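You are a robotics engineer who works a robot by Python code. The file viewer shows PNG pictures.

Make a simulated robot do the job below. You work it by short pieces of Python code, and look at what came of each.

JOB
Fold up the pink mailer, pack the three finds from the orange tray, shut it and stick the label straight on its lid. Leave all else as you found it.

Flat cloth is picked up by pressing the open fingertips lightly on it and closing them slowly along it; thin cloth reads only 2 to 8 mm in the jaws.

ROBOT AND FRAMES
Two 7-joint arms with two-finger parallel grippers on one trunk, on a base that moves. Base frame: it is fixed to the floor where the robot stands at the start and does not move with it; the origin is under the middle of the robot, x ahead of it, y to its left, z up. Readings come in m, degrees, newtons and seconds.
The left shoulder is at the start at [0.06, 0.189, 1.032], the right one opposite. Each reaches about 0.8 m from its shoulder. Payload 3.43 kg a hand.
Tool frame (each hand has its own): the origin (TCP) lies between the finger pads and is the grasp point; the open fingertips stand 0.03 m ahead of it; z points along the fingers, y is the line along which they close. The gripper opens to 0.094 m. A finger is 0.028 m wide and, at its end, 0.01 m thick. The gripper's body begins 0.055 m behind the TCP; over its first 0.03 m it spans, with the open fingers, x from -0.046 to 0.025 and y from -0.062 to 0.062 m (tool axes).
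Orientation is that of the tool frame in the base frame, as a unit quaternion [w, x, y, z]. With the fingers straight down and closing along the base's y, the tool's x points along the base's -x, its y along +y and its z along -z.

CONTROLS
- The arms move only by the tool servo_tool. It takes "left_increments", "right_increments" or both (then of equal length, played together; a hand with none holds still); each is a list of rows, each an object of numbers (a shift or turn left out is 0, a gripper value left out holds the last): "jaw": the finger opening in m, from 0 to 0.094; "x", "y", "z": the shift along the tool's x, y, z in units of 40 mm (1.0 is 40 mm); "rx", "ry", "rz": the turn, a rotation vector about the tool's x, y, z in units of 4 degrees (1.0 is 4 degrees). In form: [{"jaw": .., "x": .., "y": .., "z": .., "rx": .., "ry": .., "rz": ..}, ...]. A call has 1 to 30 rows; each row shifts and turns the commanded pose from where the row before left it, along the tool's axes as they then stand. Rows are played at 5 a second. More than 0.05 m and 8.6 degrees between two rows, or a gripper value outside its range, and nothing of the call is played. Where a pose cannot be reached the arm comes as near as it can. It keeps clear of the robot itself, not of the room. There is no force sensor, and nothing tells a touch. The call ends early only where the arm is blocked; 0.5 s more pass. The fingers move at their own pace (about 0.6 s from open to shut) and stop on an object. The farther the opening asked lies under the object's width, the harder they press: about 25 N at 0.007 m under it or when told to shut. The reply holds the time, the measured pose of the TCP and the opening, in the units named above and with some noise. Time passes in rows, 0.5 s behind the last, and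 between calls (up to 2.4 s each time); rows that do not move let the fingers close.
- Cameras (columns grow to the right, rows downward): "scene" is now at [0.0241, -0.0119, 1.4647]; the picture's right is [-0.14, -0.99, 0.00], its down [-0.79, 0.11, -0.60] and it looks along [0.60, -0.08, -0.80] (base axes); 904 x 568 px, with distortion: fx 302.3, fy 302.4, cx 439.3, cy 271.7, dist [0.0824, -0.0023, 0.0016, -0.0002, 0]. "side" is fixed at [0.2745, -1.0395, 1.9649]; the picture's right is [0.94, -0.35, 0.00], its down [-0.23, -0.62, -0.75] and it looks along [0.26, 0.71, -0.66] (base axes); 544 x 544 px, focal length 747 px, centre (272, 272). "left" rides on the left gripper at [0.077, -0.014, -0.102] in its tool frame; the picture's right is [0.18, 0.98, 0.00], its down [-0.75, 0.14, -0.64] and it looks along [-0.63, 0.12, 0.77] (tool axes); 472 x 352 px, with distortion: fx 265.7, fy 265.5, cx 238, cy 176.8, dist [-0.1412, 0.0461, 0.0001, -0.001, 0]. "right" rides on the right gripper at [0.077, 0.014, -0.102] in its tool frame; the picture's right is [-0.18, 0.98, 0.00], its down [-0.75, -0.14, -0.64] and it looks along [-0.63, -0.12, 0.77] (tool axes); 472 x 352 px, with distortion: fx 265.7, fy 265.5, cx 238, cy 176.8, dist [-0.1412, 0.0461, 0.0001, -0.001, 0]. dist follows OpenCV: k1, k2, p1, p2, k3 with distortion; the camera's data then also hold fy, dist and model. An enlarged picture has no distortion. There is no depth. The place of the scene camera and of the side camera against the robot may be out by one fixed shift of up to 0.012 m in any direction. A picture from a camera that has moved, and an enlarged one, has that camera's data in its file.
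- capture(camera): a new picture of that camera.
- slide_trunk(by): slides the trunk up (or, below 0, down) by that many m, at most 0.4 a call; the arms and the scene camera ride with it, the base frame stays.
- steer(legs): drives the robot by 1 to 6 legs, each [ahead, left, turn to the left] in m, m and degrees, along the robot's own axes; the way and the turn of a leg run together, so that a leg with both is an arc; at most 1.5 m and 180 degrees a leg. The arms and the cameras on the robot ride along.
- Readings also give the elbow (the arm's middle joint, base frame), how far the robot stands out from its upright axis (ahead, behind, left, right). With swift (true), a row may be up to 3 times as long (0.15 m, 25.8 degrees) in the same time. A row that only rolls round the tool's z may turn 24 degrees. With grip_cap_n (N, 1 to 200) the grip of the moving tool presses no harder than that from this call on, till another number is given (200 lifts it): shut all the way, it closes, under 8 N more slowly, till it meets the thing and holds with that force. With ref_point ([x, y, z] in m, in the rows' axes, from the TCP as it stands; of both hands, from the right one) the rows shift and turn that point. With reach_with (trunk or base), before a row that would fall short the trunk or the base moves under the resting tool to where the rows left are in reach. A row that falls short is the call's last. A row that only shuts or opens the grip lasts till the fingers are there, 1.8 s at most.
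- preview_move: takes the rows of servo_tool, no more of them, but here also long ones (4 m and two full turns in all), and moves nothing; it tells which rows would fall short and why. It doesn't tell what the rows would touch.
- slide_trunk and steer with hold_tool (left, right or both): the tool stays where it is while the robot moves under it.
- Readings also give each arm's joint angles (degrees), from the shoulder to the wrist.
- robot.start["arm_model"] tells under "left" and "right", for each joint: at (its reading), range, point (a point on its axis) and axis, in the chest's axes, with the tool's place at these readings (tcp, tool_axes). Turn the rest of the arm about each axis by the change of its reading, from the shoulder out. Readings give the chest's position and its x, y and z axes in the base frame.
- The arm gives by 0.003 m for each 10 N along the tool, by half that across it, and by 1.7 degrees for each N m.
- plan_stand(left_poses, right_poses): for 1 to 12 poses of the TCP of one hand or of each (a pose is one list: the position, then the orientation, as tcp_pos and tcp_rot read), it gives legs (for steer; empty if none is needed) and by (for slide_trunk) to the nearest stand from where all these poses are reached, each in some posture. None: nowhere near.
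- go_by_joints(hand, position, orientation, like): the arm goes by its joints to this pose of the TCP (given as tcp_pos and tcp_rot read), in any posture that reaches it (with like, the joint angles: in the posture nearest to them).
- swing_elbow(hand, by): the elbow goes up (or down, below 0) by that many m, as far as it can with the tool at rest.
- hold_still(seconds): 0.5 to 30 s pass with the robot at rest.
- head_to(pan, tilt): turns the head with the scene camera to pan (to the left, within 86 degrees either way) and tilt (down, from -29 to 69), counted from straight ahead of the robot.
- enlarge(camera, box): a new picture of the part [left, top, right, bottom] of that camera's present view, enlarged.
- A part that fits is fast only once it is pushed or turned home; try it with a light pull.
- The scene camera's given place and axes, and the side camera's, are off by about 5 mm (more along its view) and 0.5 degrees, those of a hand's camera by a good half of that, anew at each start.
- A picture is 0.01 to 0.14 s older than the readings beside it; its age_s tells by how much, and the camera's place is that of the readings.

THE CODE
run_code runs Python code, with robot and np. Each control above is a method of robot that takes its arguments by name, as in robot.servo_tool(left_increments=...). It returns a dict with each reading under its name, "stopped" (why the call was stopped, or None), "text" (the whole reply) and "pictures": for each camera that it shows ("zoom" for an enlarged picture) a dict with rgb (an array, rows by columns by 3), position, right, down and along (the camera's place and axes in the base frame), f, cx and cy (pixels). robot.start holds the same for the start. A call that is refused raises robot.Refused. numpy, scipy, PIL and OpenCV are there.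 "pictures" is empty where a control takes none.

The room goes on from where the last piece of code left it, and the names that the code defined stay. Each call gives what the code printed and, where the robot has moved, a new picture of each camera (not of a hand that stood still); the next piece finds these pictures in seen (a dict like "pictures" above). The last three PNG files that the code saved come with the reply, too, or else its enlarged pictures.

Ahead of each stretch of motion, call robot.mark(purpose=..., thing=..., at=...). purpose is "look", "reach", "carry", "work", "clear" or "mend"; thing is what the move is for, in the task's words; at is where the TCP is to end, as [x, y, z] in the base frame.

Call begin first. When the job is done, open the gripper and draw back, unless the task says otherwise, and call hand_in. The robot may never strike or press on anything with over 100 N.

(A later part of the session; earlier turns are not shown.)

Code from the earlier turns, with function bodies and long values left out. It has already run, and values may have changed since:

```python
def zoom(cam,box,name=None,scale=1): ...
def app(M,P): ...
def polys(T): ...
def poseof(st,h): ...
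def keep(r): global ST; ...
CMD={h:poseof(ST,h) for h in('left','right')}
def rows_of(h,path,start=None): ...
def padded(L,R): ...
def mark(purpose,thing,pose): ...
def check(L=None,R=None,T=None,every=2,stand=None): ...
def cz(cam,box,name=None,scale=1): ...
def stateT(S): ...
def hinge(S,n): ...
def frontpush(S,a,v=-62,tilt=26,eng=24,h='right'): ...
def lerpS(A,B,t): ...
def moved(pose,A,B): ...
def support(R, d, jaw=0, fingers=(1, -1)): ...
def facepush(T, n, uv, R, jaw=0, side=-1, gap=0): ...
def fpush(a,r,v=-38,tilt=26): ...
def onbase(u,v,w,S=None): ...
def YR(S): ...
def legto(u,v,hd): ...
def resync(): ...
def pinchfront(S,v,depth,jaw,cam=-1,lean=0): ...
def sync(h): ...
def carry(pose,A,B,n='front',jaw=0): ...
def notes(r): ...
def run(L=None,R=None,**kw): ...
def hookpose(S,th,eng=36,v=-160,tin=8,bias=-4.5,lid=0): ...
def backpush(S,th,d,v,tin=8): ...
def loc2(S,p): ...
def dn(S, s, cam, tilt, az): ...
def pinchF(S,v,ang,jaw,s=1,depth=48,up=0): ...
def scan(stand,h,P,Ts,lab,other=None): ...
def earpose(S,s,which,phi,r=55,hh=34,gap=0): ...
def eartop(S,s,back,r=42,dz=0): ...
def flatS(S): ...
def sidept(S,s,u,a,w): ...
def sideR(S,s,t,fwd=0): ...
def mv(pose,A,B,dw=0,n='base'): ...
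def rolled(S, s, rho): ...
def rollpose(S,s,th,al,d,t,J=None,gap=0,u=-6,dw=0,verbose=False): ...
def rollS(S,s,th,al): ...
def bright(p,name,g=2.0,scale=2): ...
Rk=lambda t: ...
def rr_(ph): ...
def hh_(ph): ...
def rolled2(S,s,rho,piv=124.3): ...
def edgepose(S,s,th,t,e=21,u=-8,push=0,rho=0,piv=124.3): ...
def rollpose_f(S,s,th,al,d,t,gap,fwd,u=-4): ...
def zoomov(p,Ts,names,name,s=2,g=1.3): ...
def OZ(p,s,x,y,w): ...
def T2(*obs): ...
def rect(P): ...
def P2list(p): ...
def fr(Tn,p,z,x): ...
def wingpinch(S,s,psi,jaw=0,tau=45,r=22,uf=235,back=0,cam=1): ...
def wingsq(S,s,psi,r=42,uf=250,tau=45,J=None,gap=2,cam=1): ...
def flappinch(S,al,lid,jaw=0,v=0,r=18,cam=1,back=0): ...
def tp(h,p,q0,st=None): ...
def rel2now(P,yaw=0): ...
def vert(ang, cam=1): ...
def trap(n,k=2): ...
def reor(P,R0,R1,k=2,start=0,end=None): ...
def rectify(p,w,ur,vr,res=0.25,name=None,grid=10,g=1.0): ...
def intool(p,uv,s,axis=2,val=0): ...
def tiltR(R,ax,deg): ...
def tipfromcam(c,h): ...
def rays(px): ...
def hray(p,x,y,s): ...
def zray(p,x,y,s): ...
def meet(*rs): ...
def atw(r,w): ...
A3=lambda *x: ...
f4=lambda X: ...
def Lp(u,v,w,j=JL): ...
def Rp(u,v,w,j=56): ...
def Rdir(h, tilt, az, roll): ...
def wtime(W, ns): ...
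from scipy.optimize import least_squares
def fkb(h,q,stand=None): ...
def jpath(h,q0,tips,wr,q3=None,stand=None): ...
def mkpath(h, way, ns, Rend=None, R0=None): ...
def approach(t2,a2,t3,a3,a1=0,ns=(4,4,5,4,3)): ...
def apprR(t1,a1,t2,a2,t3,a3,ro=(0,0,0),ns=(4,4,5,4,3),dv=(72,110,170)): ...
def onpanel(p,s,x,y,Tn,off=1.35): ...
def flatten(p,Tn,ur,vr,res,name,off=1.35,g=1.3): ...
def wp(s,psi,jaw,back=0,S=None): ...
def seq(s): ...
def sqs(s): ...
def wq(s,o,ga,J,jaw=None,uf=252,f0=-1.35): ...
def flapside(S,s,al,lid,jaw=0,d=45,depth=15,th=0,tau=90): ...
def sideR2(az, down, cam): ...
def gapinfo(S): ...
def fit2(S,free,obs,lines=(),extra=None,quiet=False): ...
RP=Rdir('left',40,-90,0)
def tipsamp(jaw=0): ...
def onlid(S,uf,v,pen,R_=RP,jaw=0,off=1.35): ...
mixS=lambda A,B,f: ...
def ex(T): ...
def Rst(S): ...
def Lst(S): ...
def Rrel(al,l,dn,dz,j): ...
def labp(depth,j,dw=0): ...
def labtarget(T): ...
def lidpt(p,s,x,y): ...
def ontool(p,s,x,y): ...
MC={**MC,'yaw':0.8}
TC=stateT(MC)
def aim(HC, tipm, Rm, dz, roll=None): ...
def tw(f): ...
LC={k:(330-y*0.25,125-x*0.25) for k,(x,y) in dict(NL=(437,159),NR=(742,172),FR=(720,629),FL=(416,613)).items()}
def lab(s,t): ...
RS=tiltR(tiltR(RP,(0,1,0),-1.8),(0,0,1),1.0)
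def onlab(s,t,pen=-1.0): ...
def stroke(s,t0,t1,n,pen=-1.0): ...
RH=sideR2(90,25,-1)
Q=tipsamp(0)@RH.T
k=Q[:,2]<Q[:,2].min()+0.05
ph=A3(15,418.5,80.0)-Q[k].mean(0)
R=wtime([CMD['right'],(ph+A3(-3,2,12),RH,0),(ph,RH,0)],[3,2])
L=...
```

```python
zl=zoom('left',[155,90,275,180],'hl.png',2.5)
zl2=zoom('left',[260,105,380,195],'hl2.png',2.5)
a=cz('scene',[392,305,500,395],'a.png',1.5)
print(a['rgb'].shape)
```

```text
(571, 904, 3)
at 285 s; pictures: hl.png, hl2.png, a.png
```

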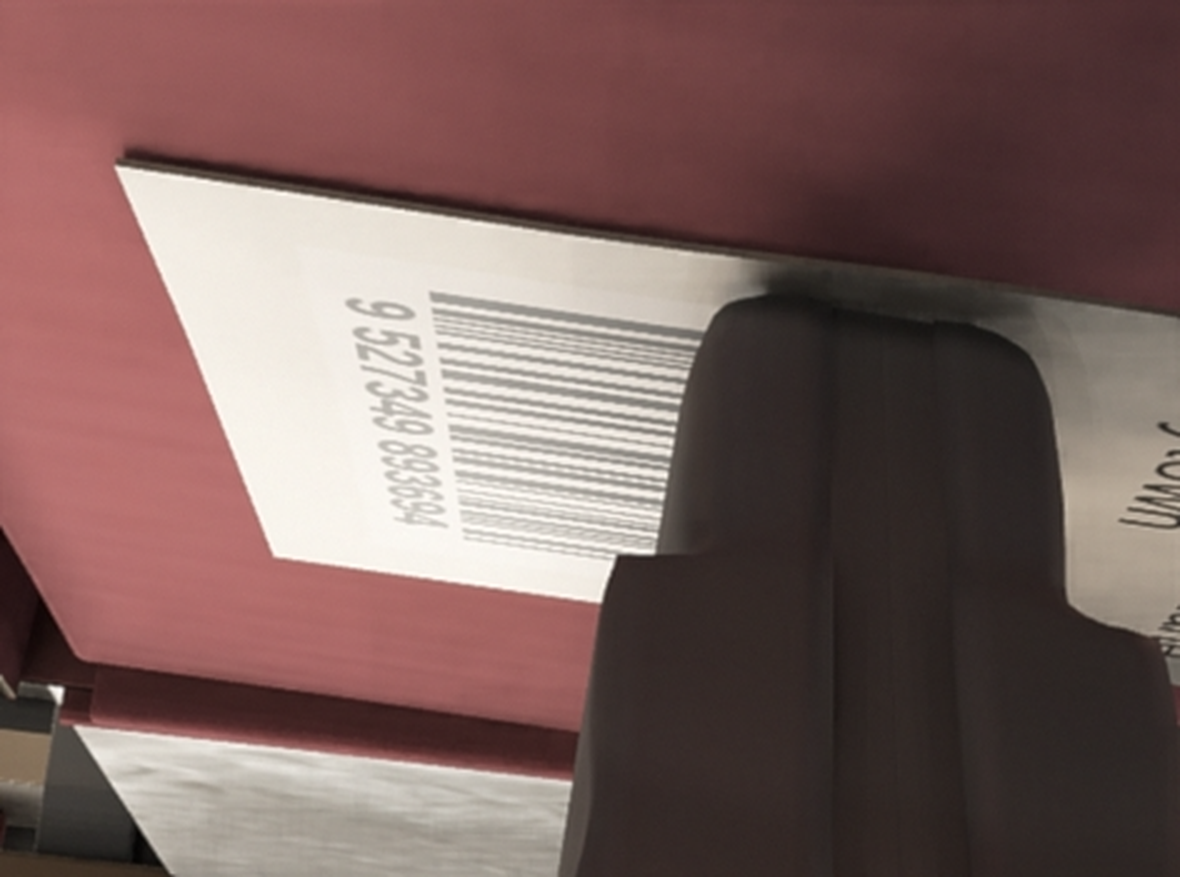

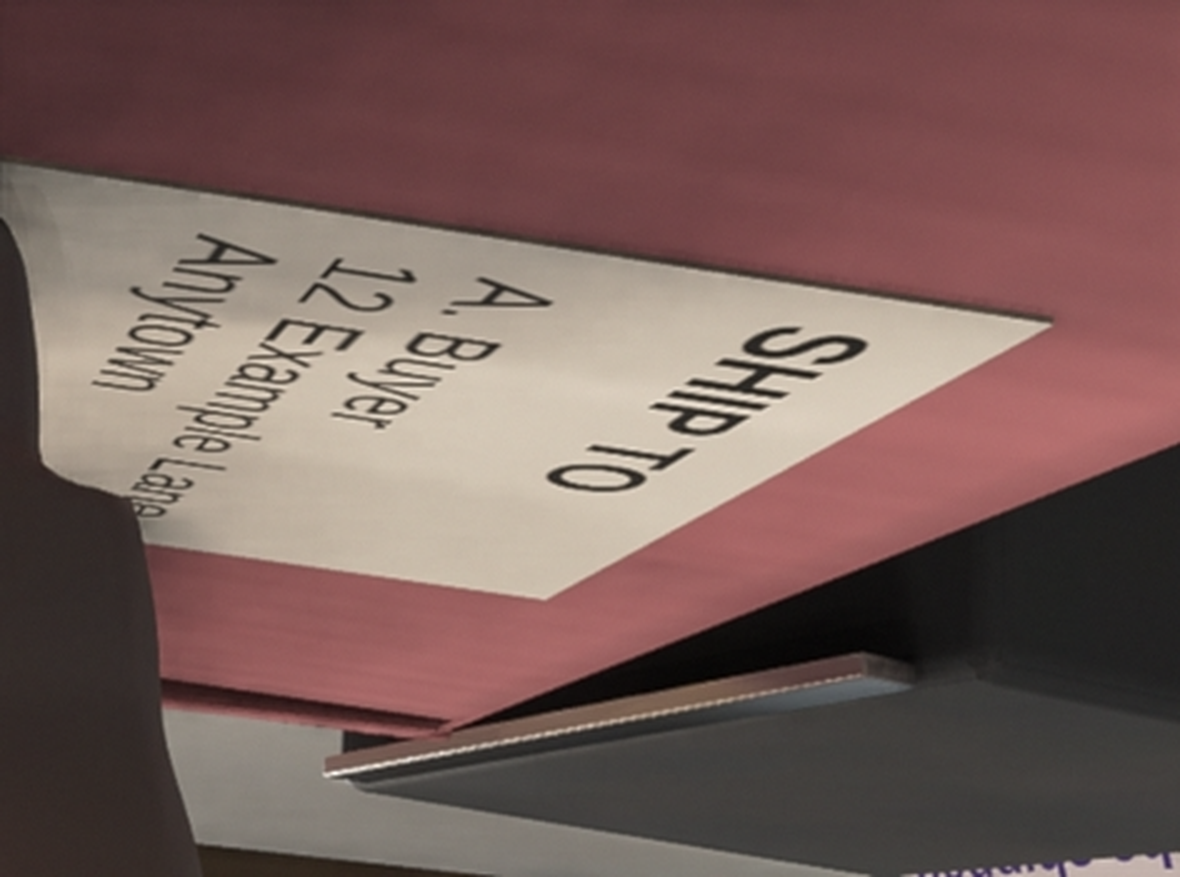

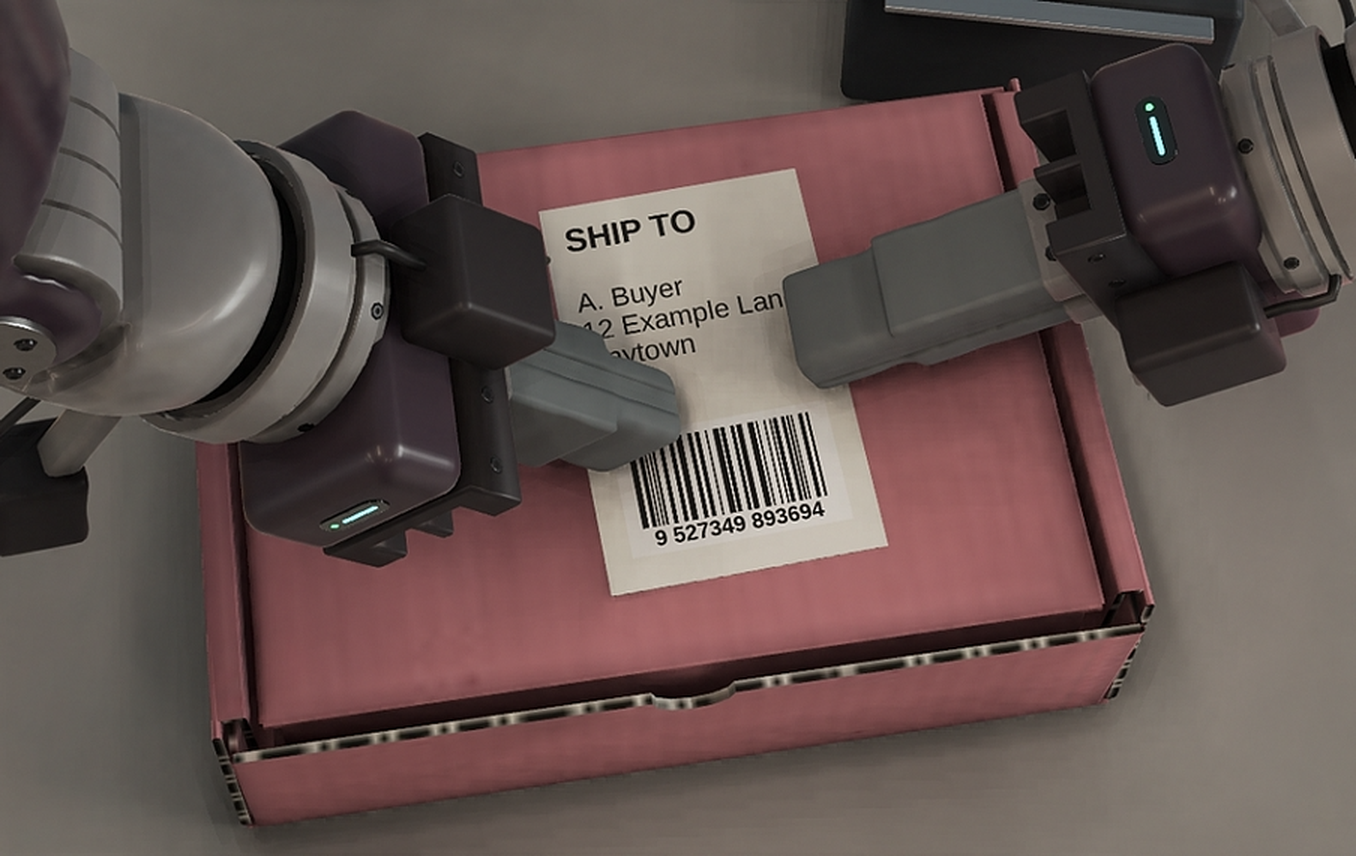

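```python
picks={'NL':(611,596),'NR':(888,546),'FR':(795,169),'FL':(539,211)}
ref=[(picks[k],LC[k]) for k in picks]+[((262,726),(312.7,110.8)),((1104,608),(311.8,-114.5))]
def lidpt2(T,p,s,x,y):
    o,d=zray(p,x,y,s);Ti=np.linalg.inv(T['lid']);o=app(Ti,o);d=Ti[:3,:3]@d
    return (o+d*(-1.35-o[2])/d[2])[:2]
def f(x):
    S=dict(MC,u=x[0],v=x[1],yaw=x[2]);T=stateT(S)
    return np.concatenate([lidpt2(T,a,1.5,*px)-np.array(q) for px,q in ref])
sol=least_squares(f,[3,472,0]);print(sol.x,sol.fun.round(1))
MC0=dict(MC);MC=dict(MC,u=sol.x[0],v=sol.x[1],yaw=sol.x[2]);TC=stateT(MC)
im=flatten(a,TC['lid'],(140,330),(-125,125),0.25,'fa.png',off=-1.35,g=1.0)
Ti=np.linalg.inv(TC['lid'])
for h in ('left','right'):
    p,R_,j=poseof(ST,h)[:3];Q=tipsamp(0)@R_.T+p;q=app(Ti,Q);k=np.argsort(-q[:,2])[:4];print(h,q[k].round(1))
```

```text
[  9.2627 467.9632   0.0192] [ 0.4 -0.1  0.2  0.   0.5  0.2 -0.2  0.2 -0.5 -0.3 -0.3 -0.1]
left [[257.1  15.5  -4. ]
 [240.1  15.7  -4. ]
 [257.1  14.3  -4.1]
 [240.1  14.5  -4.1]]
right [[219.8 -49.4  -4.5]
 [219.  -49.5  -4.6]
 [218.2 -49.8  -4.7]
 [217.5 -50.2  -4.9]]
at 285 s; pictures: fa.png
```

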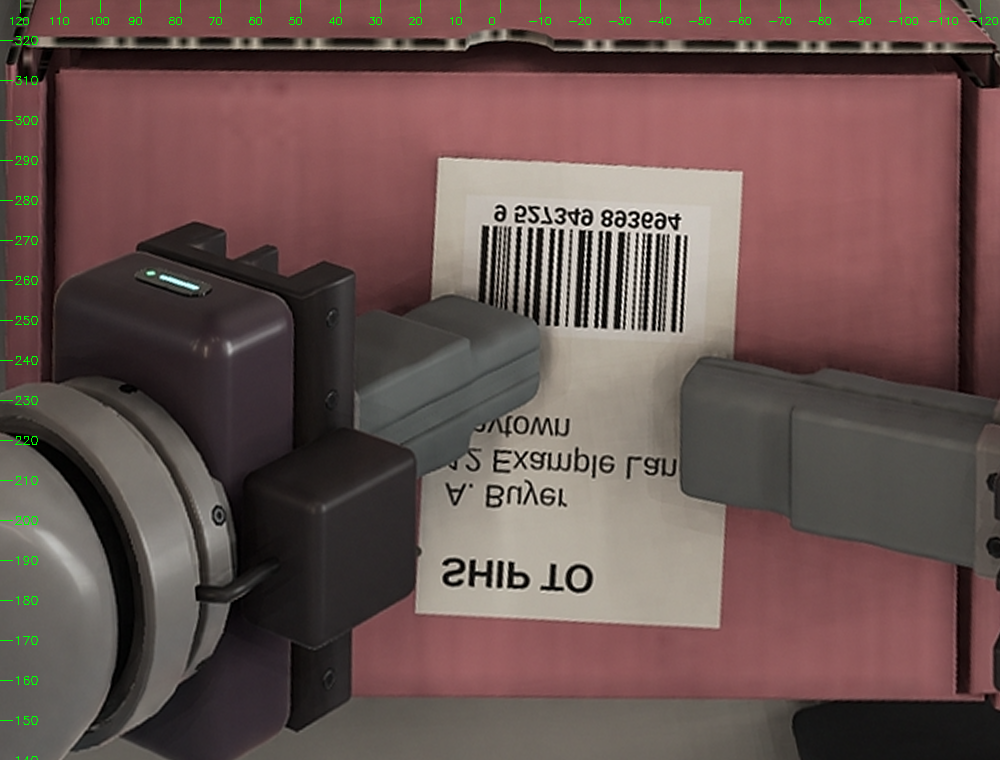

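```python
def touch(uf,v,pen,R_):
    Tn=TC['lid'];n=Tn[:3,2];Q=tipsamp(0)@R_.T;d=Q@n;k=d>d.max()-0.05
    return (app(Tn,A3(uf,v,-1.35+pen))-Q[k].mean(0),R_,0)
RS=tiltR(RP,(0,1,0),-1.8)
RW=tiltR(sideR2(90,45,-1),(0,1,0),-1.8)
wp=lambda s,t,pen=-1.8: touch(*lab(s,t),pen,RW)
def wstroke(s,t0,t1,n): return [wp(s,t0+(t1-t0)*f) for f in np.arange(1,n+1)/n]
L=wtime([CMD['left'],touch(248,16,-9,RS),touch(241,58,-10,RS),touch(240,62,-0.2,RS)],[1,2,2])
R=wtime([CMD['right'],touch(*lab(38,70),-12,tiltR(sideR2(90,31,-1),(0,1,0),-0.6)),wp(12,73,-10),wp(9,73)],[1,3,2])
R+=wstroke(9,73,3,4)+[wp(28,3)]+wstroke(28,3,73,4)
L1,R1=L,R
Rrest=[wp(47.5,73)]+wstroke(47.5,73,3,4)+[wp(66.5,3)]+wstroke(66.5,3,73,4)+[wp(86,73)]+wstroke(86,73,3,4)+[wp(105,3)]+wstroke(105,3,73,4)
IK=check(L=L,R=R+Rrest,T=TC,every=2)
print(robot.preview_move(left_increments=rows_of('left',padded(L,R)[0]),right_increments=rows_of('right',R))['text'][:600])
```

```text
left maxstep (np.float64(22.1), np.float64(1.0))
right maxstep (np.float64(19.6), np.float64(6.0))
 0 | L [-19  32  54  91 -73 -39   3] e0 table:84 lid/f-:9 flap/f-:54 | R [  22   45   53   73 -115  -62  -82] e0 label:36 lid/f+:13 outR/body:27 | hh f+:34
 2 | L [-11  32  53  92 -80 -39   2] e0 table:86 lid/f-:10 wingL/F-:47 | R [  17   42   51   76 -114  -54  -78] e0 label:33 lid/f+:12 back/f+:26 | hh f+:78
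 4 | L [-10  34  53  91 -80 -40   0] e0 table:76 lid/f+:-0 wingL/F-:38 | R [  14   41   48   77 -114  -49  -76] e0 label:34 lid/f+:7 back/f+:14 | hh f+:85
 6 | L [-10  34  52  91 -80 -40   0] e0 table:76 lid/f+:-0 wingL/F-:38 | R [  12   42   48   78 -110  -48  -77] e0 label:31 lid/f+:2 back/f+:13 | hh f+:69
 8 | L [-10  34  52  91 -80 -40   0] e0 table:76 lid/f+:-0 wingL/F-:38 | R [   6   41   48   80 -104  -47  -78] e0 label:32 lid/f+:3 back/f+:14 | hh f+:40
10 | L [-10  35  52  92 -80 -40   0] e0 table:76 lid/f+:-0 wingL/F-:38 | R [  3  39  51  83 -99 -46 -83] e0 label:42 lid/f+:3 back/f+:34 | hh f+:15
12 | L [-10  35  52  92 -80 -40   0] e0 table:76 lid/f+:-0 wingL/F-:38 | R [   9   40   49   83 -105  -46  -82] e0 label:34 lid/f+:3 inR/body:28 | hh f+:46
14 | L [-10  35  51  92 -79 -40   0] e0 table:76 lid/f+:-0 wingL/F-:38 | R [  15   43   46   83 -111  -47  -82] e0 label:33 lid/f+:2 back/f+:31 | hh f+:80
16 | L [-10  35  51  92 -79 -40   0] e0 table:76 lid/f+:-0 wingL/F-:38 | R [  13   40   48   87 -106  -46  -87] e0 label:44 lid/f+:3 outR/body:27 | hh f+:62
18 | L [-10  35  51  92 -79 -40   0] e0 table:76 lid/f+:-0 wingL/F-:38 | R [  7  39  50  88 -98 -45 -88] e0 label:45 lid/f+:4 spR/body:36 | hh f+:27
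20 | L [-10  35  51  92 -79 -40  -1] e0 table:76 lid/f+:-0 wingL/F-:38 | R [  4  36  54  90 -92 -45 -93] e0 label:65 lid/f+:3 spR/body:47 | hh f-:11
22 | L [-10  35  51  93 -79 -40  -1] e0 table:76 lid/f+:-0 wingL/F-:38 | R [  11   38   51   90 -100  -45  -92] e0 label:60 lid/f+:4 spR/body:27 | hh f-:46
24 | L [-10  36  50  93 -79 -40  -1] e0 table:76 lid/f+:-0 wingL/F-:38 | R [  17   40   48   90 -107  -45  -90] e0 label:58 lid/f+:3 outR/body:35 | hh f+:81
26 | L [-10  36  50  93 -79 -40  -1] e0 table:76 lid/f+:-0 wingL/F-:38 | R [  15   37   52   93 -101  -45  -96] e0 label:74 lid/f+:3 outR/body:26 | hh f-:64
28 | L [-10  36  50  93 -79 -40  -1] e0 table:76 lid/f+:-0 wingL/F-:38 | R [  8  36  54  93 -93 -45 -97] e0 label:74 lid/f+:3 spR/body:34 | hh f-:29
30 | L [-10  36  50  93 -79 -40  -1] e0 table:76 lid/f+:-0 wingL/F-:38 | R [   5   33   58   95  -87  -45 -101] e0 label:76 lid/f+:2 flap/f+:16 | hh f-:21
32 | L [-10  36  49  93 -79 -40  -1] e0 table:76 lid/f+:-0 wingL/F-:38 | R [  13   34   56   95  -96  -44 -100] e0 label:75 lid/f+:3 flap/f+:18 | hh f-:50
34 | L [-10  36  49  94 -79 -40  -1] e0 table:76 lid/f+:-0 wingL/F-:38 | R [  20   36   53   95 -104  -44  -98] e0 label:75 lid/f+:3 flap/f+:19 | hh f-:84
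every row is in reach
at 285 s; pictures: scene, side
```

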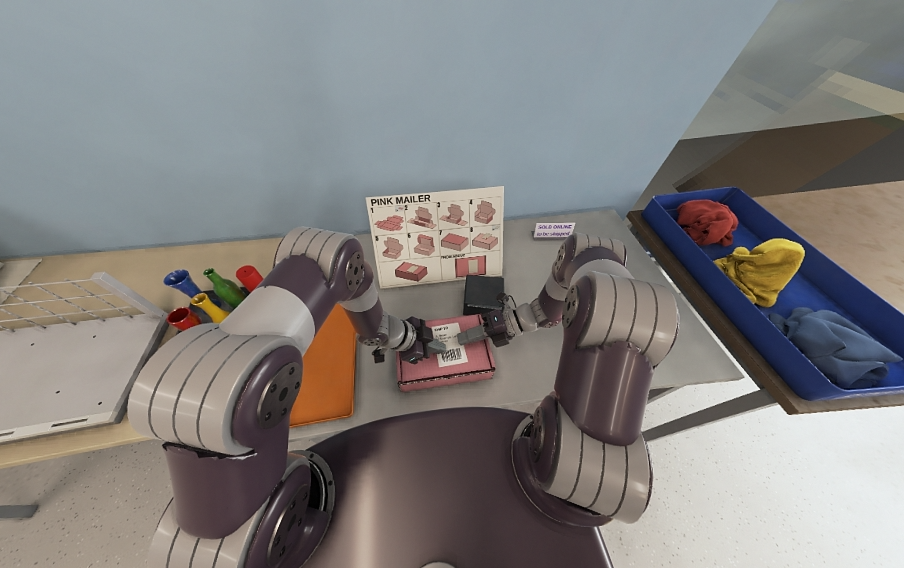

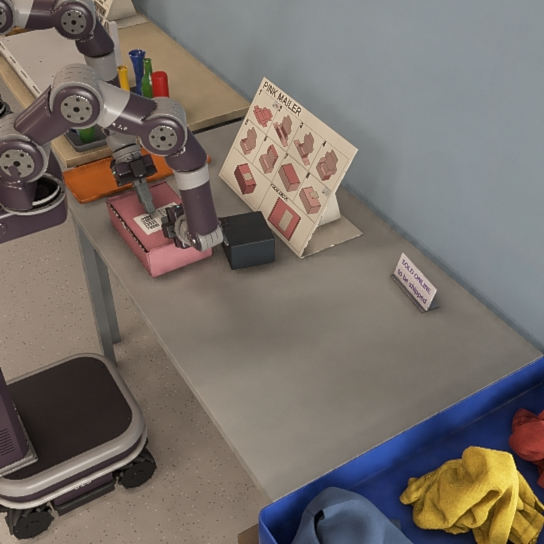

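```python
mark('work','label',R1[-1])
run(L=L1,R=R1)
a=cz('scene',[385,300,505,395],'a.png',1.5)
im=flatten(a,TC['lid'],(140,330),(-125,125),0.25,'fa.png',off=-1.35,g=1.0)
```

```text
left tip [  0.4 519.   87.1] err [-2.8 -0.4  2. ] rot [-0.2  0.1 -0.4] jaw 0.1 q [-10.3, 31.3, 55.3, 90.2, -81.5, -39.6, 2.0]
right tip [ 39.7 422.7  87.3] err [-2.5 -0.   0.4] rot [ 0.1 -0.1  0.4] jaw 0.0 q [15.3, 37.4, 54.0, 77.6, -113.5, -48.6, -78.5]
t 288.6 stand [-350.7  534.7  426.1    0. ] stopped None
at 289 s; pictures: scene, right, left, side, a.png, fa.png
```

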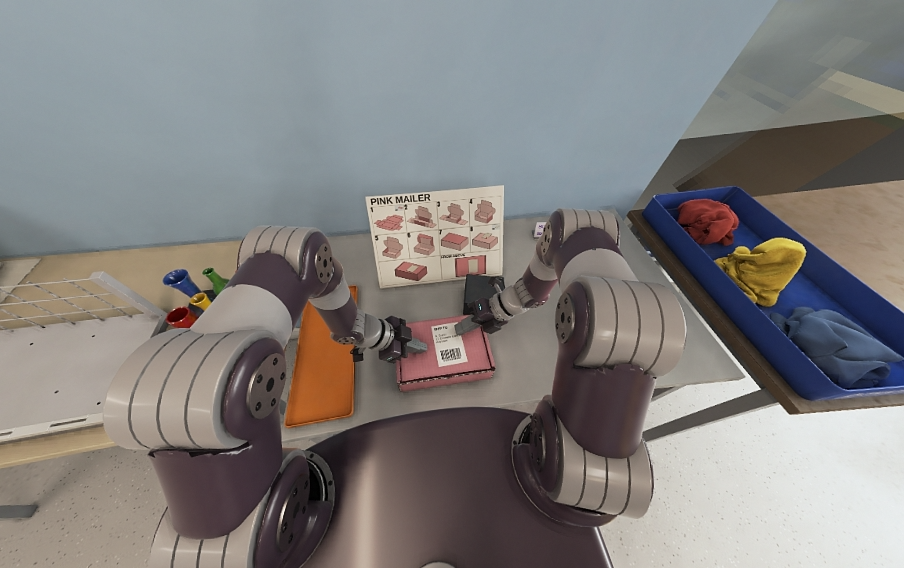

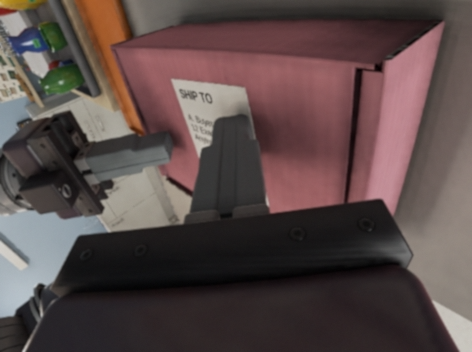

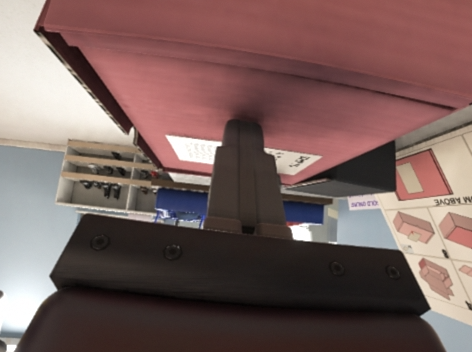

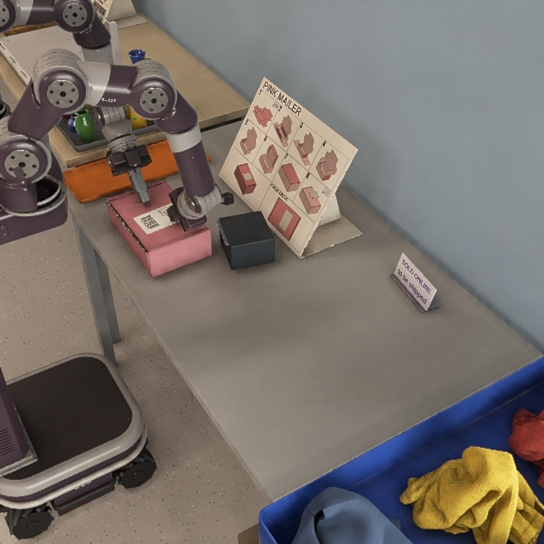

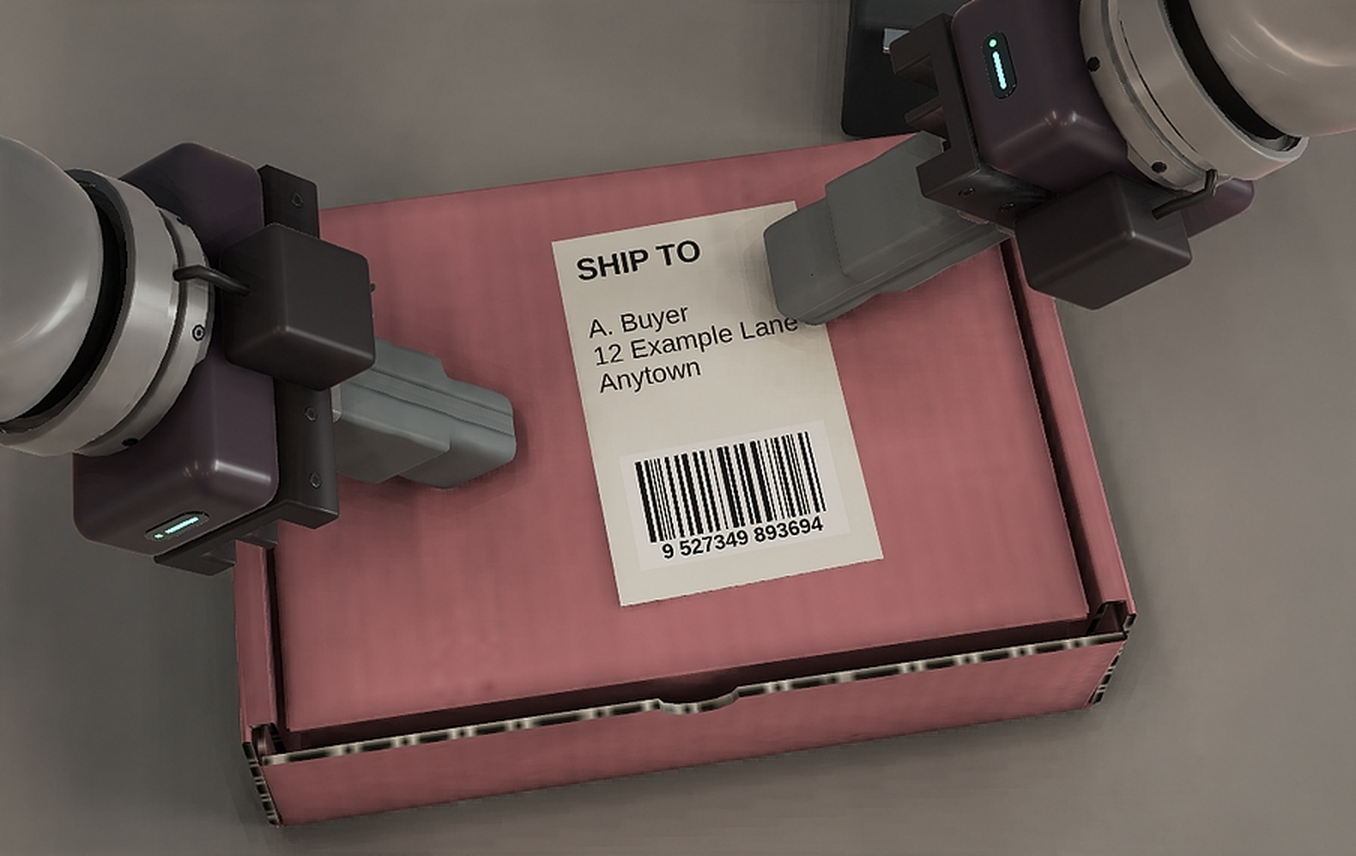

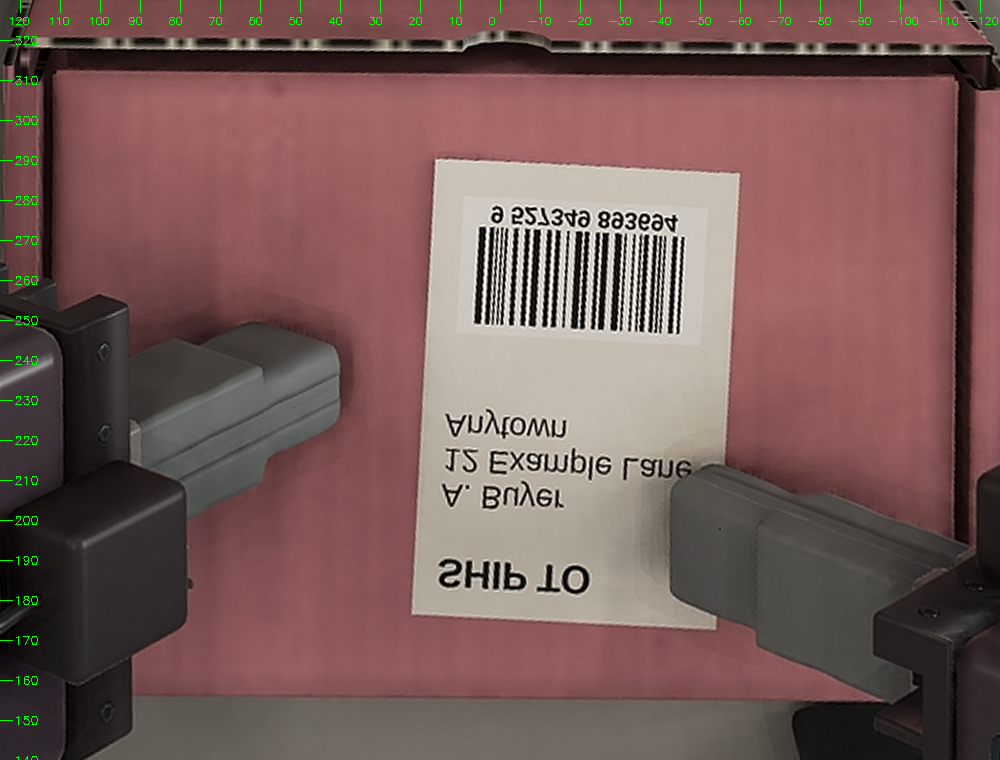

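```python
wp=lambda s,t,pen=-0.5: touch(*lab(s,t),pen,RW)
Rrest=[wp(46,73)]+wstroke(46,73,3,4)+[wp(65,3)]+wstroke(65,3,73,4)+[wp(84,73)]+wstroke(84,73,3,4)+[wp(103,3)]+wstroke(103,3,73,4)
mark('work','label',Rrest[-1])
run(R=Rrest)
a=cz('scene',[385,300,505,395],'a.png',1.5)
zl=zoom('left',[150,110,340,200],'hl.png',2.5)
zr=zoom('right',[140,0,330,170],'hr.png',2.5)
for h in ('left','right'):
    p,R_,j=poseof(ST,h)[:3];Q=tipsamp(0)@R_.T+p;q=app(Ti,Q);k=np.argsort(-q[:,2])[:2];print(h,q[k].round(1))
```

```text
left tip [  2.8 519.8  87.5] err [-0.4  0.4  2.5] rot [-0.  -0.1 -0.3] jaw 0.1 q [-10.3, 31.3, 55.3, 90.2, -81.6, -39.5, 2.0]
right tip [-33.2 417.6  85.1] err [-0.4 -1.5  1.8] rot [-0.1 -0.   0.2] jaw 0.0 q [20.5, 29.2, 63.0, 87.6, -109.0, -44.9, -92.4]
t 293.1 stand [-351.   535.   426.1    0. ] stopped None
left [[248.8  62.5  -4. ]
 [231.8  62.4  -4. ]]
right [[285.9 -58.3  -3.7]
 [266.9 -58.2  -3.7]]
at 293 s; pictures: scene, right, side, a.png, hl.png, hr.png
```

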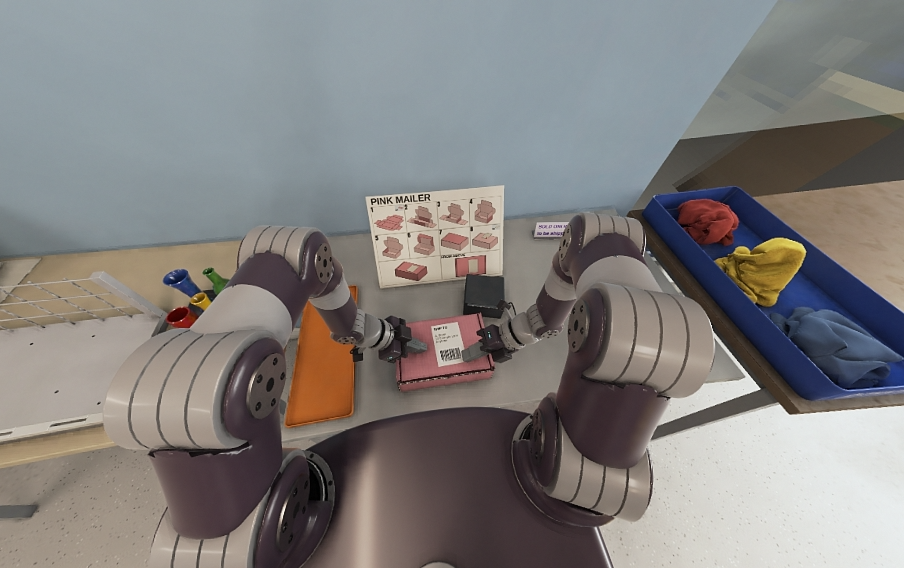

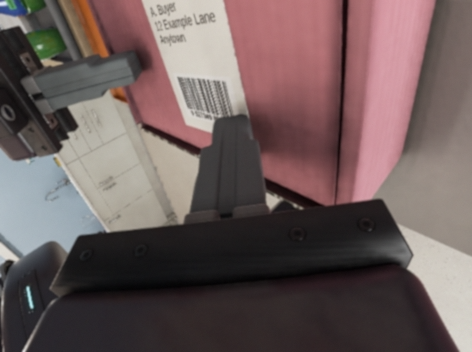

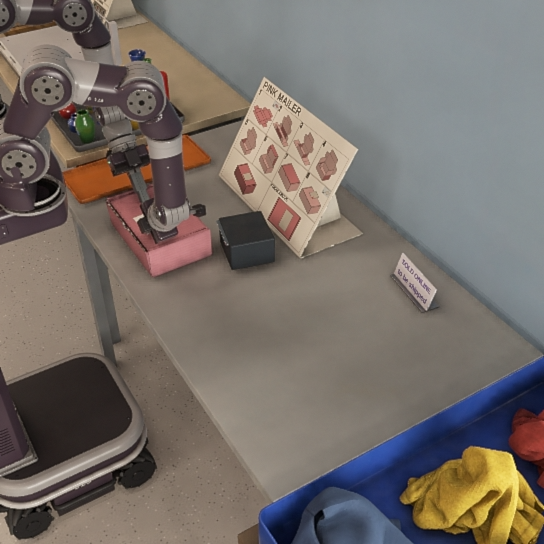

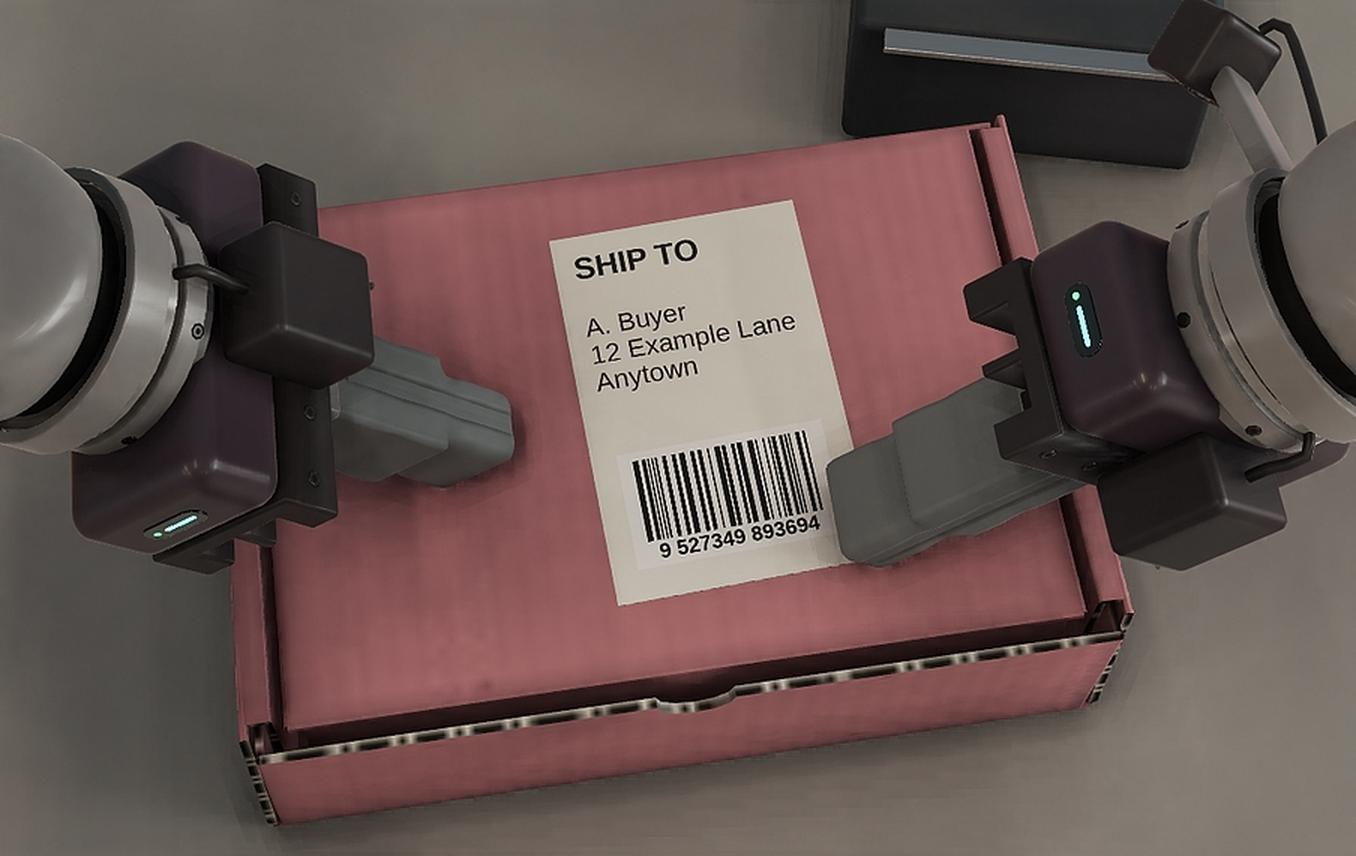

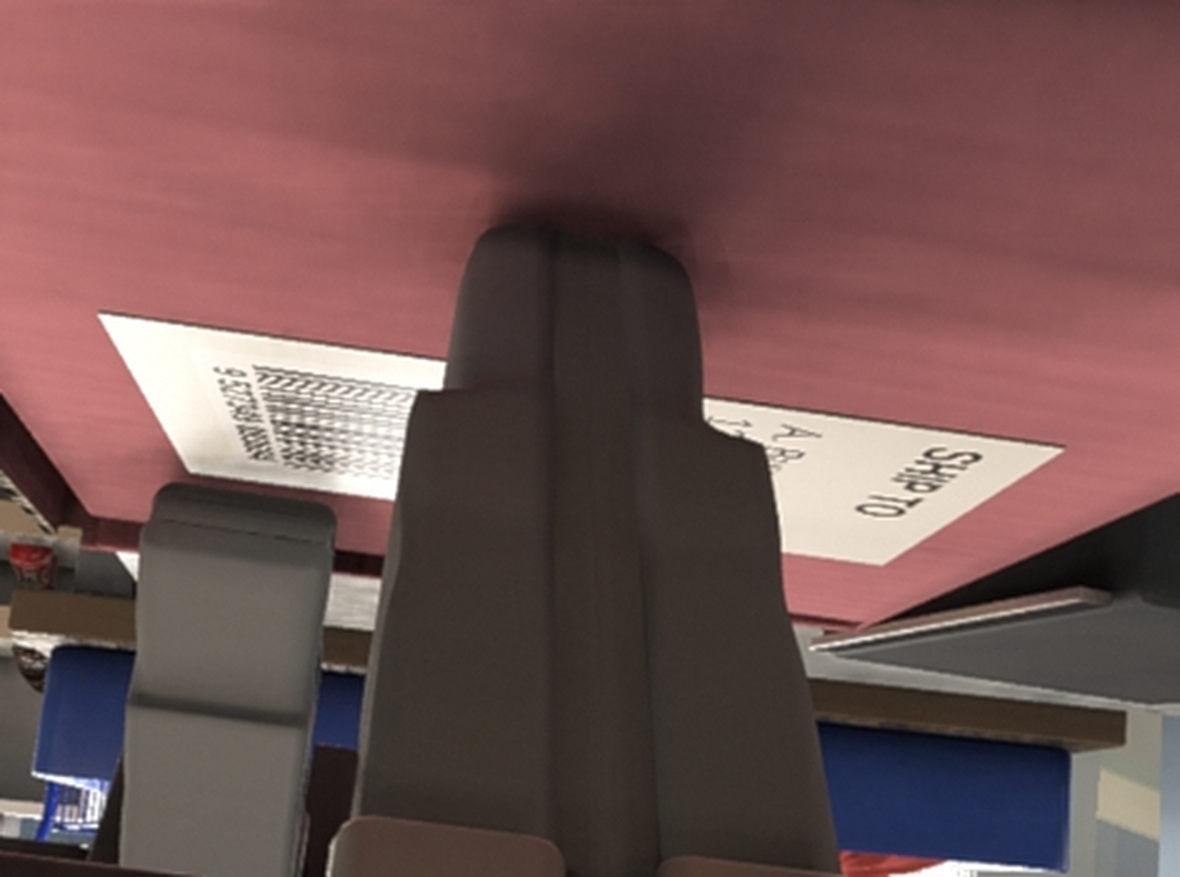

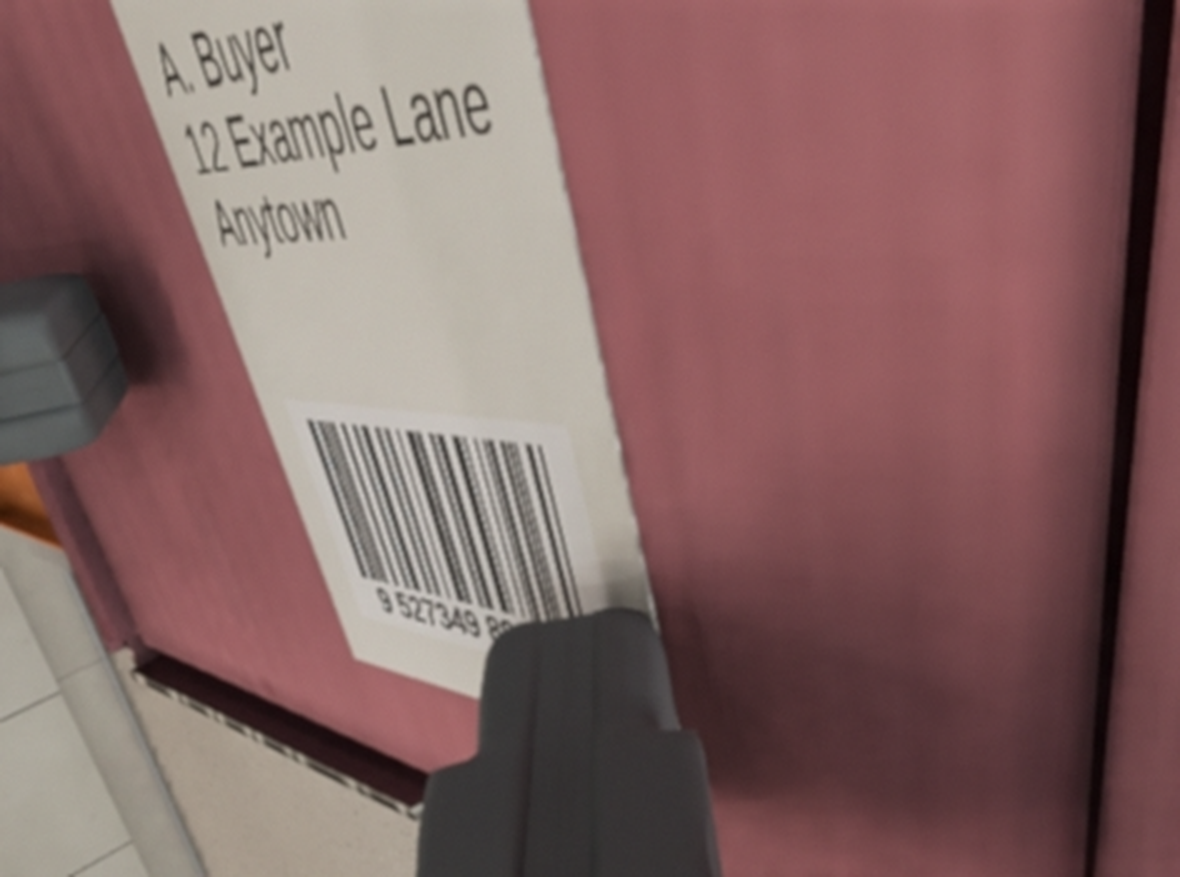

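```python
wp=lambda s,t,pen=-0.4: touch(*lab(s,t),pen,RW)
R2=[wp(s,71) for s in (84,65,46,28)]+wstroke(28,71,2,4)+[wp(9,2)]+wstroke(9,2,73,4)
pe=R2[-1][0]
Rout=wtime([R2[-1],(pe+A3(-2,-8,22),RW,0),(pe+A3(-20,-45,75),RW,15),(A3(-10,295,215),RW,80)],[1,2,4])
pl,Rl,_=CMD['left']
Lout=wtime([CMD['left'],(pl+A3(0,6,22),Rl,0),(pl+A3(-3,40,70),Rl,15),(A3(-10,640,215),Rl,80)],[1,2,4])
IK=check(L=[CMD['left']]*len(R2)+Lout,R=R2+Rout,T=TC,every=2)
print(robot.preview_move(left_increments=rows_of('left',[CMD['left']]*len(R2)+Lout),right_increments=rows_of('right',R2+Rout))['text'][:600])
```

```text
left maxstep (np.float64(30.2), np.float64(0.0))
right maxstep (np.float64(34.3), np.float64(0.0))
 0 | L [-10  32  55  89 -81 -39   2] e0 table:76 lid/f+:-0 wingL/F-:38 | R [  18   32   60   85 -109  -46  -90] e0 label:72 lid/f+:1 outR/body:33 | hh f-:80
 2 | L [-10  33  55  90 -81 -39   2] e0 table:76 lid/f+:-0 wingL/F-:38 | R [  16   38   54   82 -111  -47  -83] e0 label:41 lid/f+:1 spR/body:32 | hh f+:78
 4 | L [-10  33  55  90 -81 -39   2] e0 table:76 lid/f+:-0 wingL/F-:38 | R [  12   40   51   81 -109  -47  -81] e0 label:32 lid/f+:1 outR/body:26 | hh f+:61
 6 | L [-10  33  54  90 -81 -40   2] e0 table:76 lid/f+:-0 wingL/F-:38 | R [   6   39   52   82 -102  -46  -82] e0 label:34 lid/f+:1 back/f+:33 | hh f+:28
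 8 | L [-10  33  54  90 -81 -40   1] e0 table:76 lid/f+:-0 wingL/F-:38 | R [   3   41   49   80 -101  -46  -78] e0 label:39 lid/f+:1 back/f+:15 | hh f+:31
10 | L [-10  33  54  91 -80 -40   1] e0 table:76 lid/f+:-0 wingL/F-:38 | R [   9   43   46   81 -107  -47  -78] e0 label:30 lid/f+:1 back/f+:13 | hh f+:53
12 | L [-10  33  53  91 -80 -40   1] e0 table:76 lid/f+:-0 wingL/F-:38 | R [  14   45   43   81 -113  -48  -78] e0 label:29 lid/f+:1 back/f+:12 | hh f+:85
14 | L [ -7  26  49 100 -88 -40   5] e0 table:123 lid/f-:47 spL/f-:54 | R [  18   37   40   89 -119  -50  -75] e0 label:54 lid/f+:48 back/f+:52 | hh f+:122
16 | L [  1  20  43 109 -99 -41  10] e0 table:164 outL/f-:84 spL/f-:84 | R [  26   31   35   97 -127  -54  -74] e0 label:90 spR/f+:81 outR/f+:81 | hh f+:191
18 | L [   9   18   37  115 -109  -43   14] e0 table:194 outL/f-:120 spL/f-:120 | R [  34   29   31  102 -134  -57  -73] e0 label:116 spR/f+:113 outR/f+:113 | hh f+:262
19 | L [  14   17   33  117 -115  -44   15] e0 wares2:177 outL/f-:138 spL/f-:138 | R [  38   29   28  103 -138  -58  -74] e0 label:131 outR/f+:131 spR/f+:131 | hh f-:301
every row is in reach
at 293 s; pictures: scene, side
```

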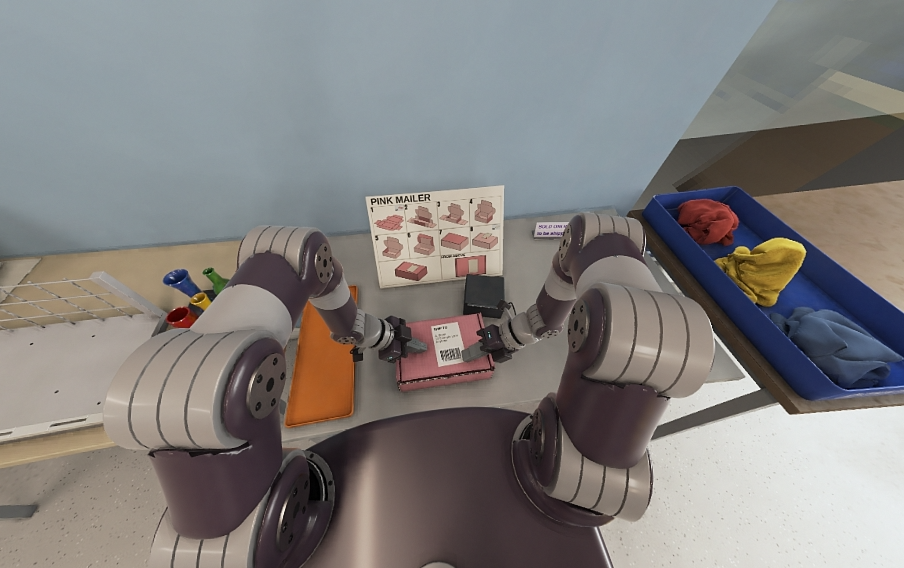

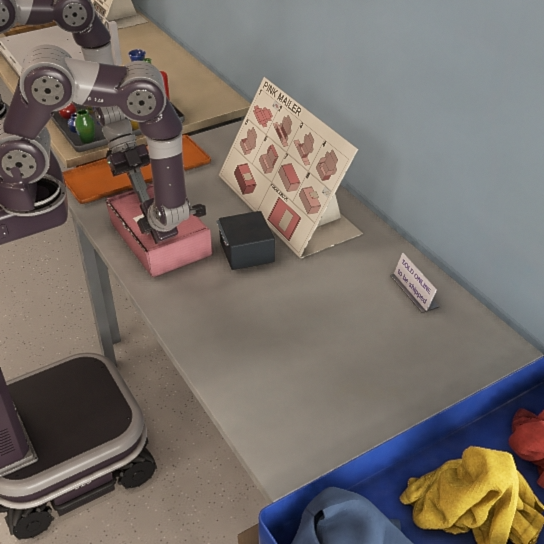

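```python
mark('work','label',R2[-1])
run(R=R2)
for h in ('right',):
    p,R_,j=poseof(ST,h)[:3];Q=tipsamp(0)@R_.T+p;q=app(Ti,Q);k=np.argsort(-q[:,2])[:2];print(h,q[k].round(1))
zl=zoom('left',[150,110,340,200],'hl.png',2.5)
if ST.get('stopped') is None:
    mark('clear','pink mailer',Rout[-1])
    run(L=Lout,R=Rout)
a=cz('scene',[385,300,505,395],'a.png',1.5)
im=flatten(a,TC['lid'],(140,330),(-125,125),0.25,'fa.png',off=-1.35,g=1.0)
```

```text
left tip [  2.6 521.3  87.3] err [-0.6  1.9  2.3] rot [-0.  -0.2 -0.2] jaw 0.1 q [-10.3, 31.2, 55.4, 90.1, -81.3, -39.5, 1.8]
right tip [ 59.8 423.2  86. ] err [-1.5 -0.5 -0.1] rot [-0.1 -0.   0.2] jaw 0.0 q [14.3, 40.8, 49.7, 76.3, -114.4, -49.1, -75.6]
t 296.2 stand [-350.1  535.5  423.3   -0. ] stopped None
right [[192.9 -52.8  -1.7]
 [173.9 -52.7  -1.7]]
left tip [-10.1 639.9 215.7] err [-0.1 -0.1  0.7] rot [-0.1 -0.2  0. ] jaw 79.9 q [13.8, 13.6, 38.7, 113.8, -115.8, -44.7, 16.3]
right tip [ -9.9 295.3 215.5] err [0.1 0.3 0.5] rot [-0.3 -0.2  0. ] jaw 80.2 q [38.2, 19.6, 43.1, 93.7, -139.5, -61.0, -71.3]
t 298.1 stand [-350.7  534.7  425.2   -0. ] stopped None
at 298 s; pictures: scene, right, left, side, hl.png, a.png, fa.png
```

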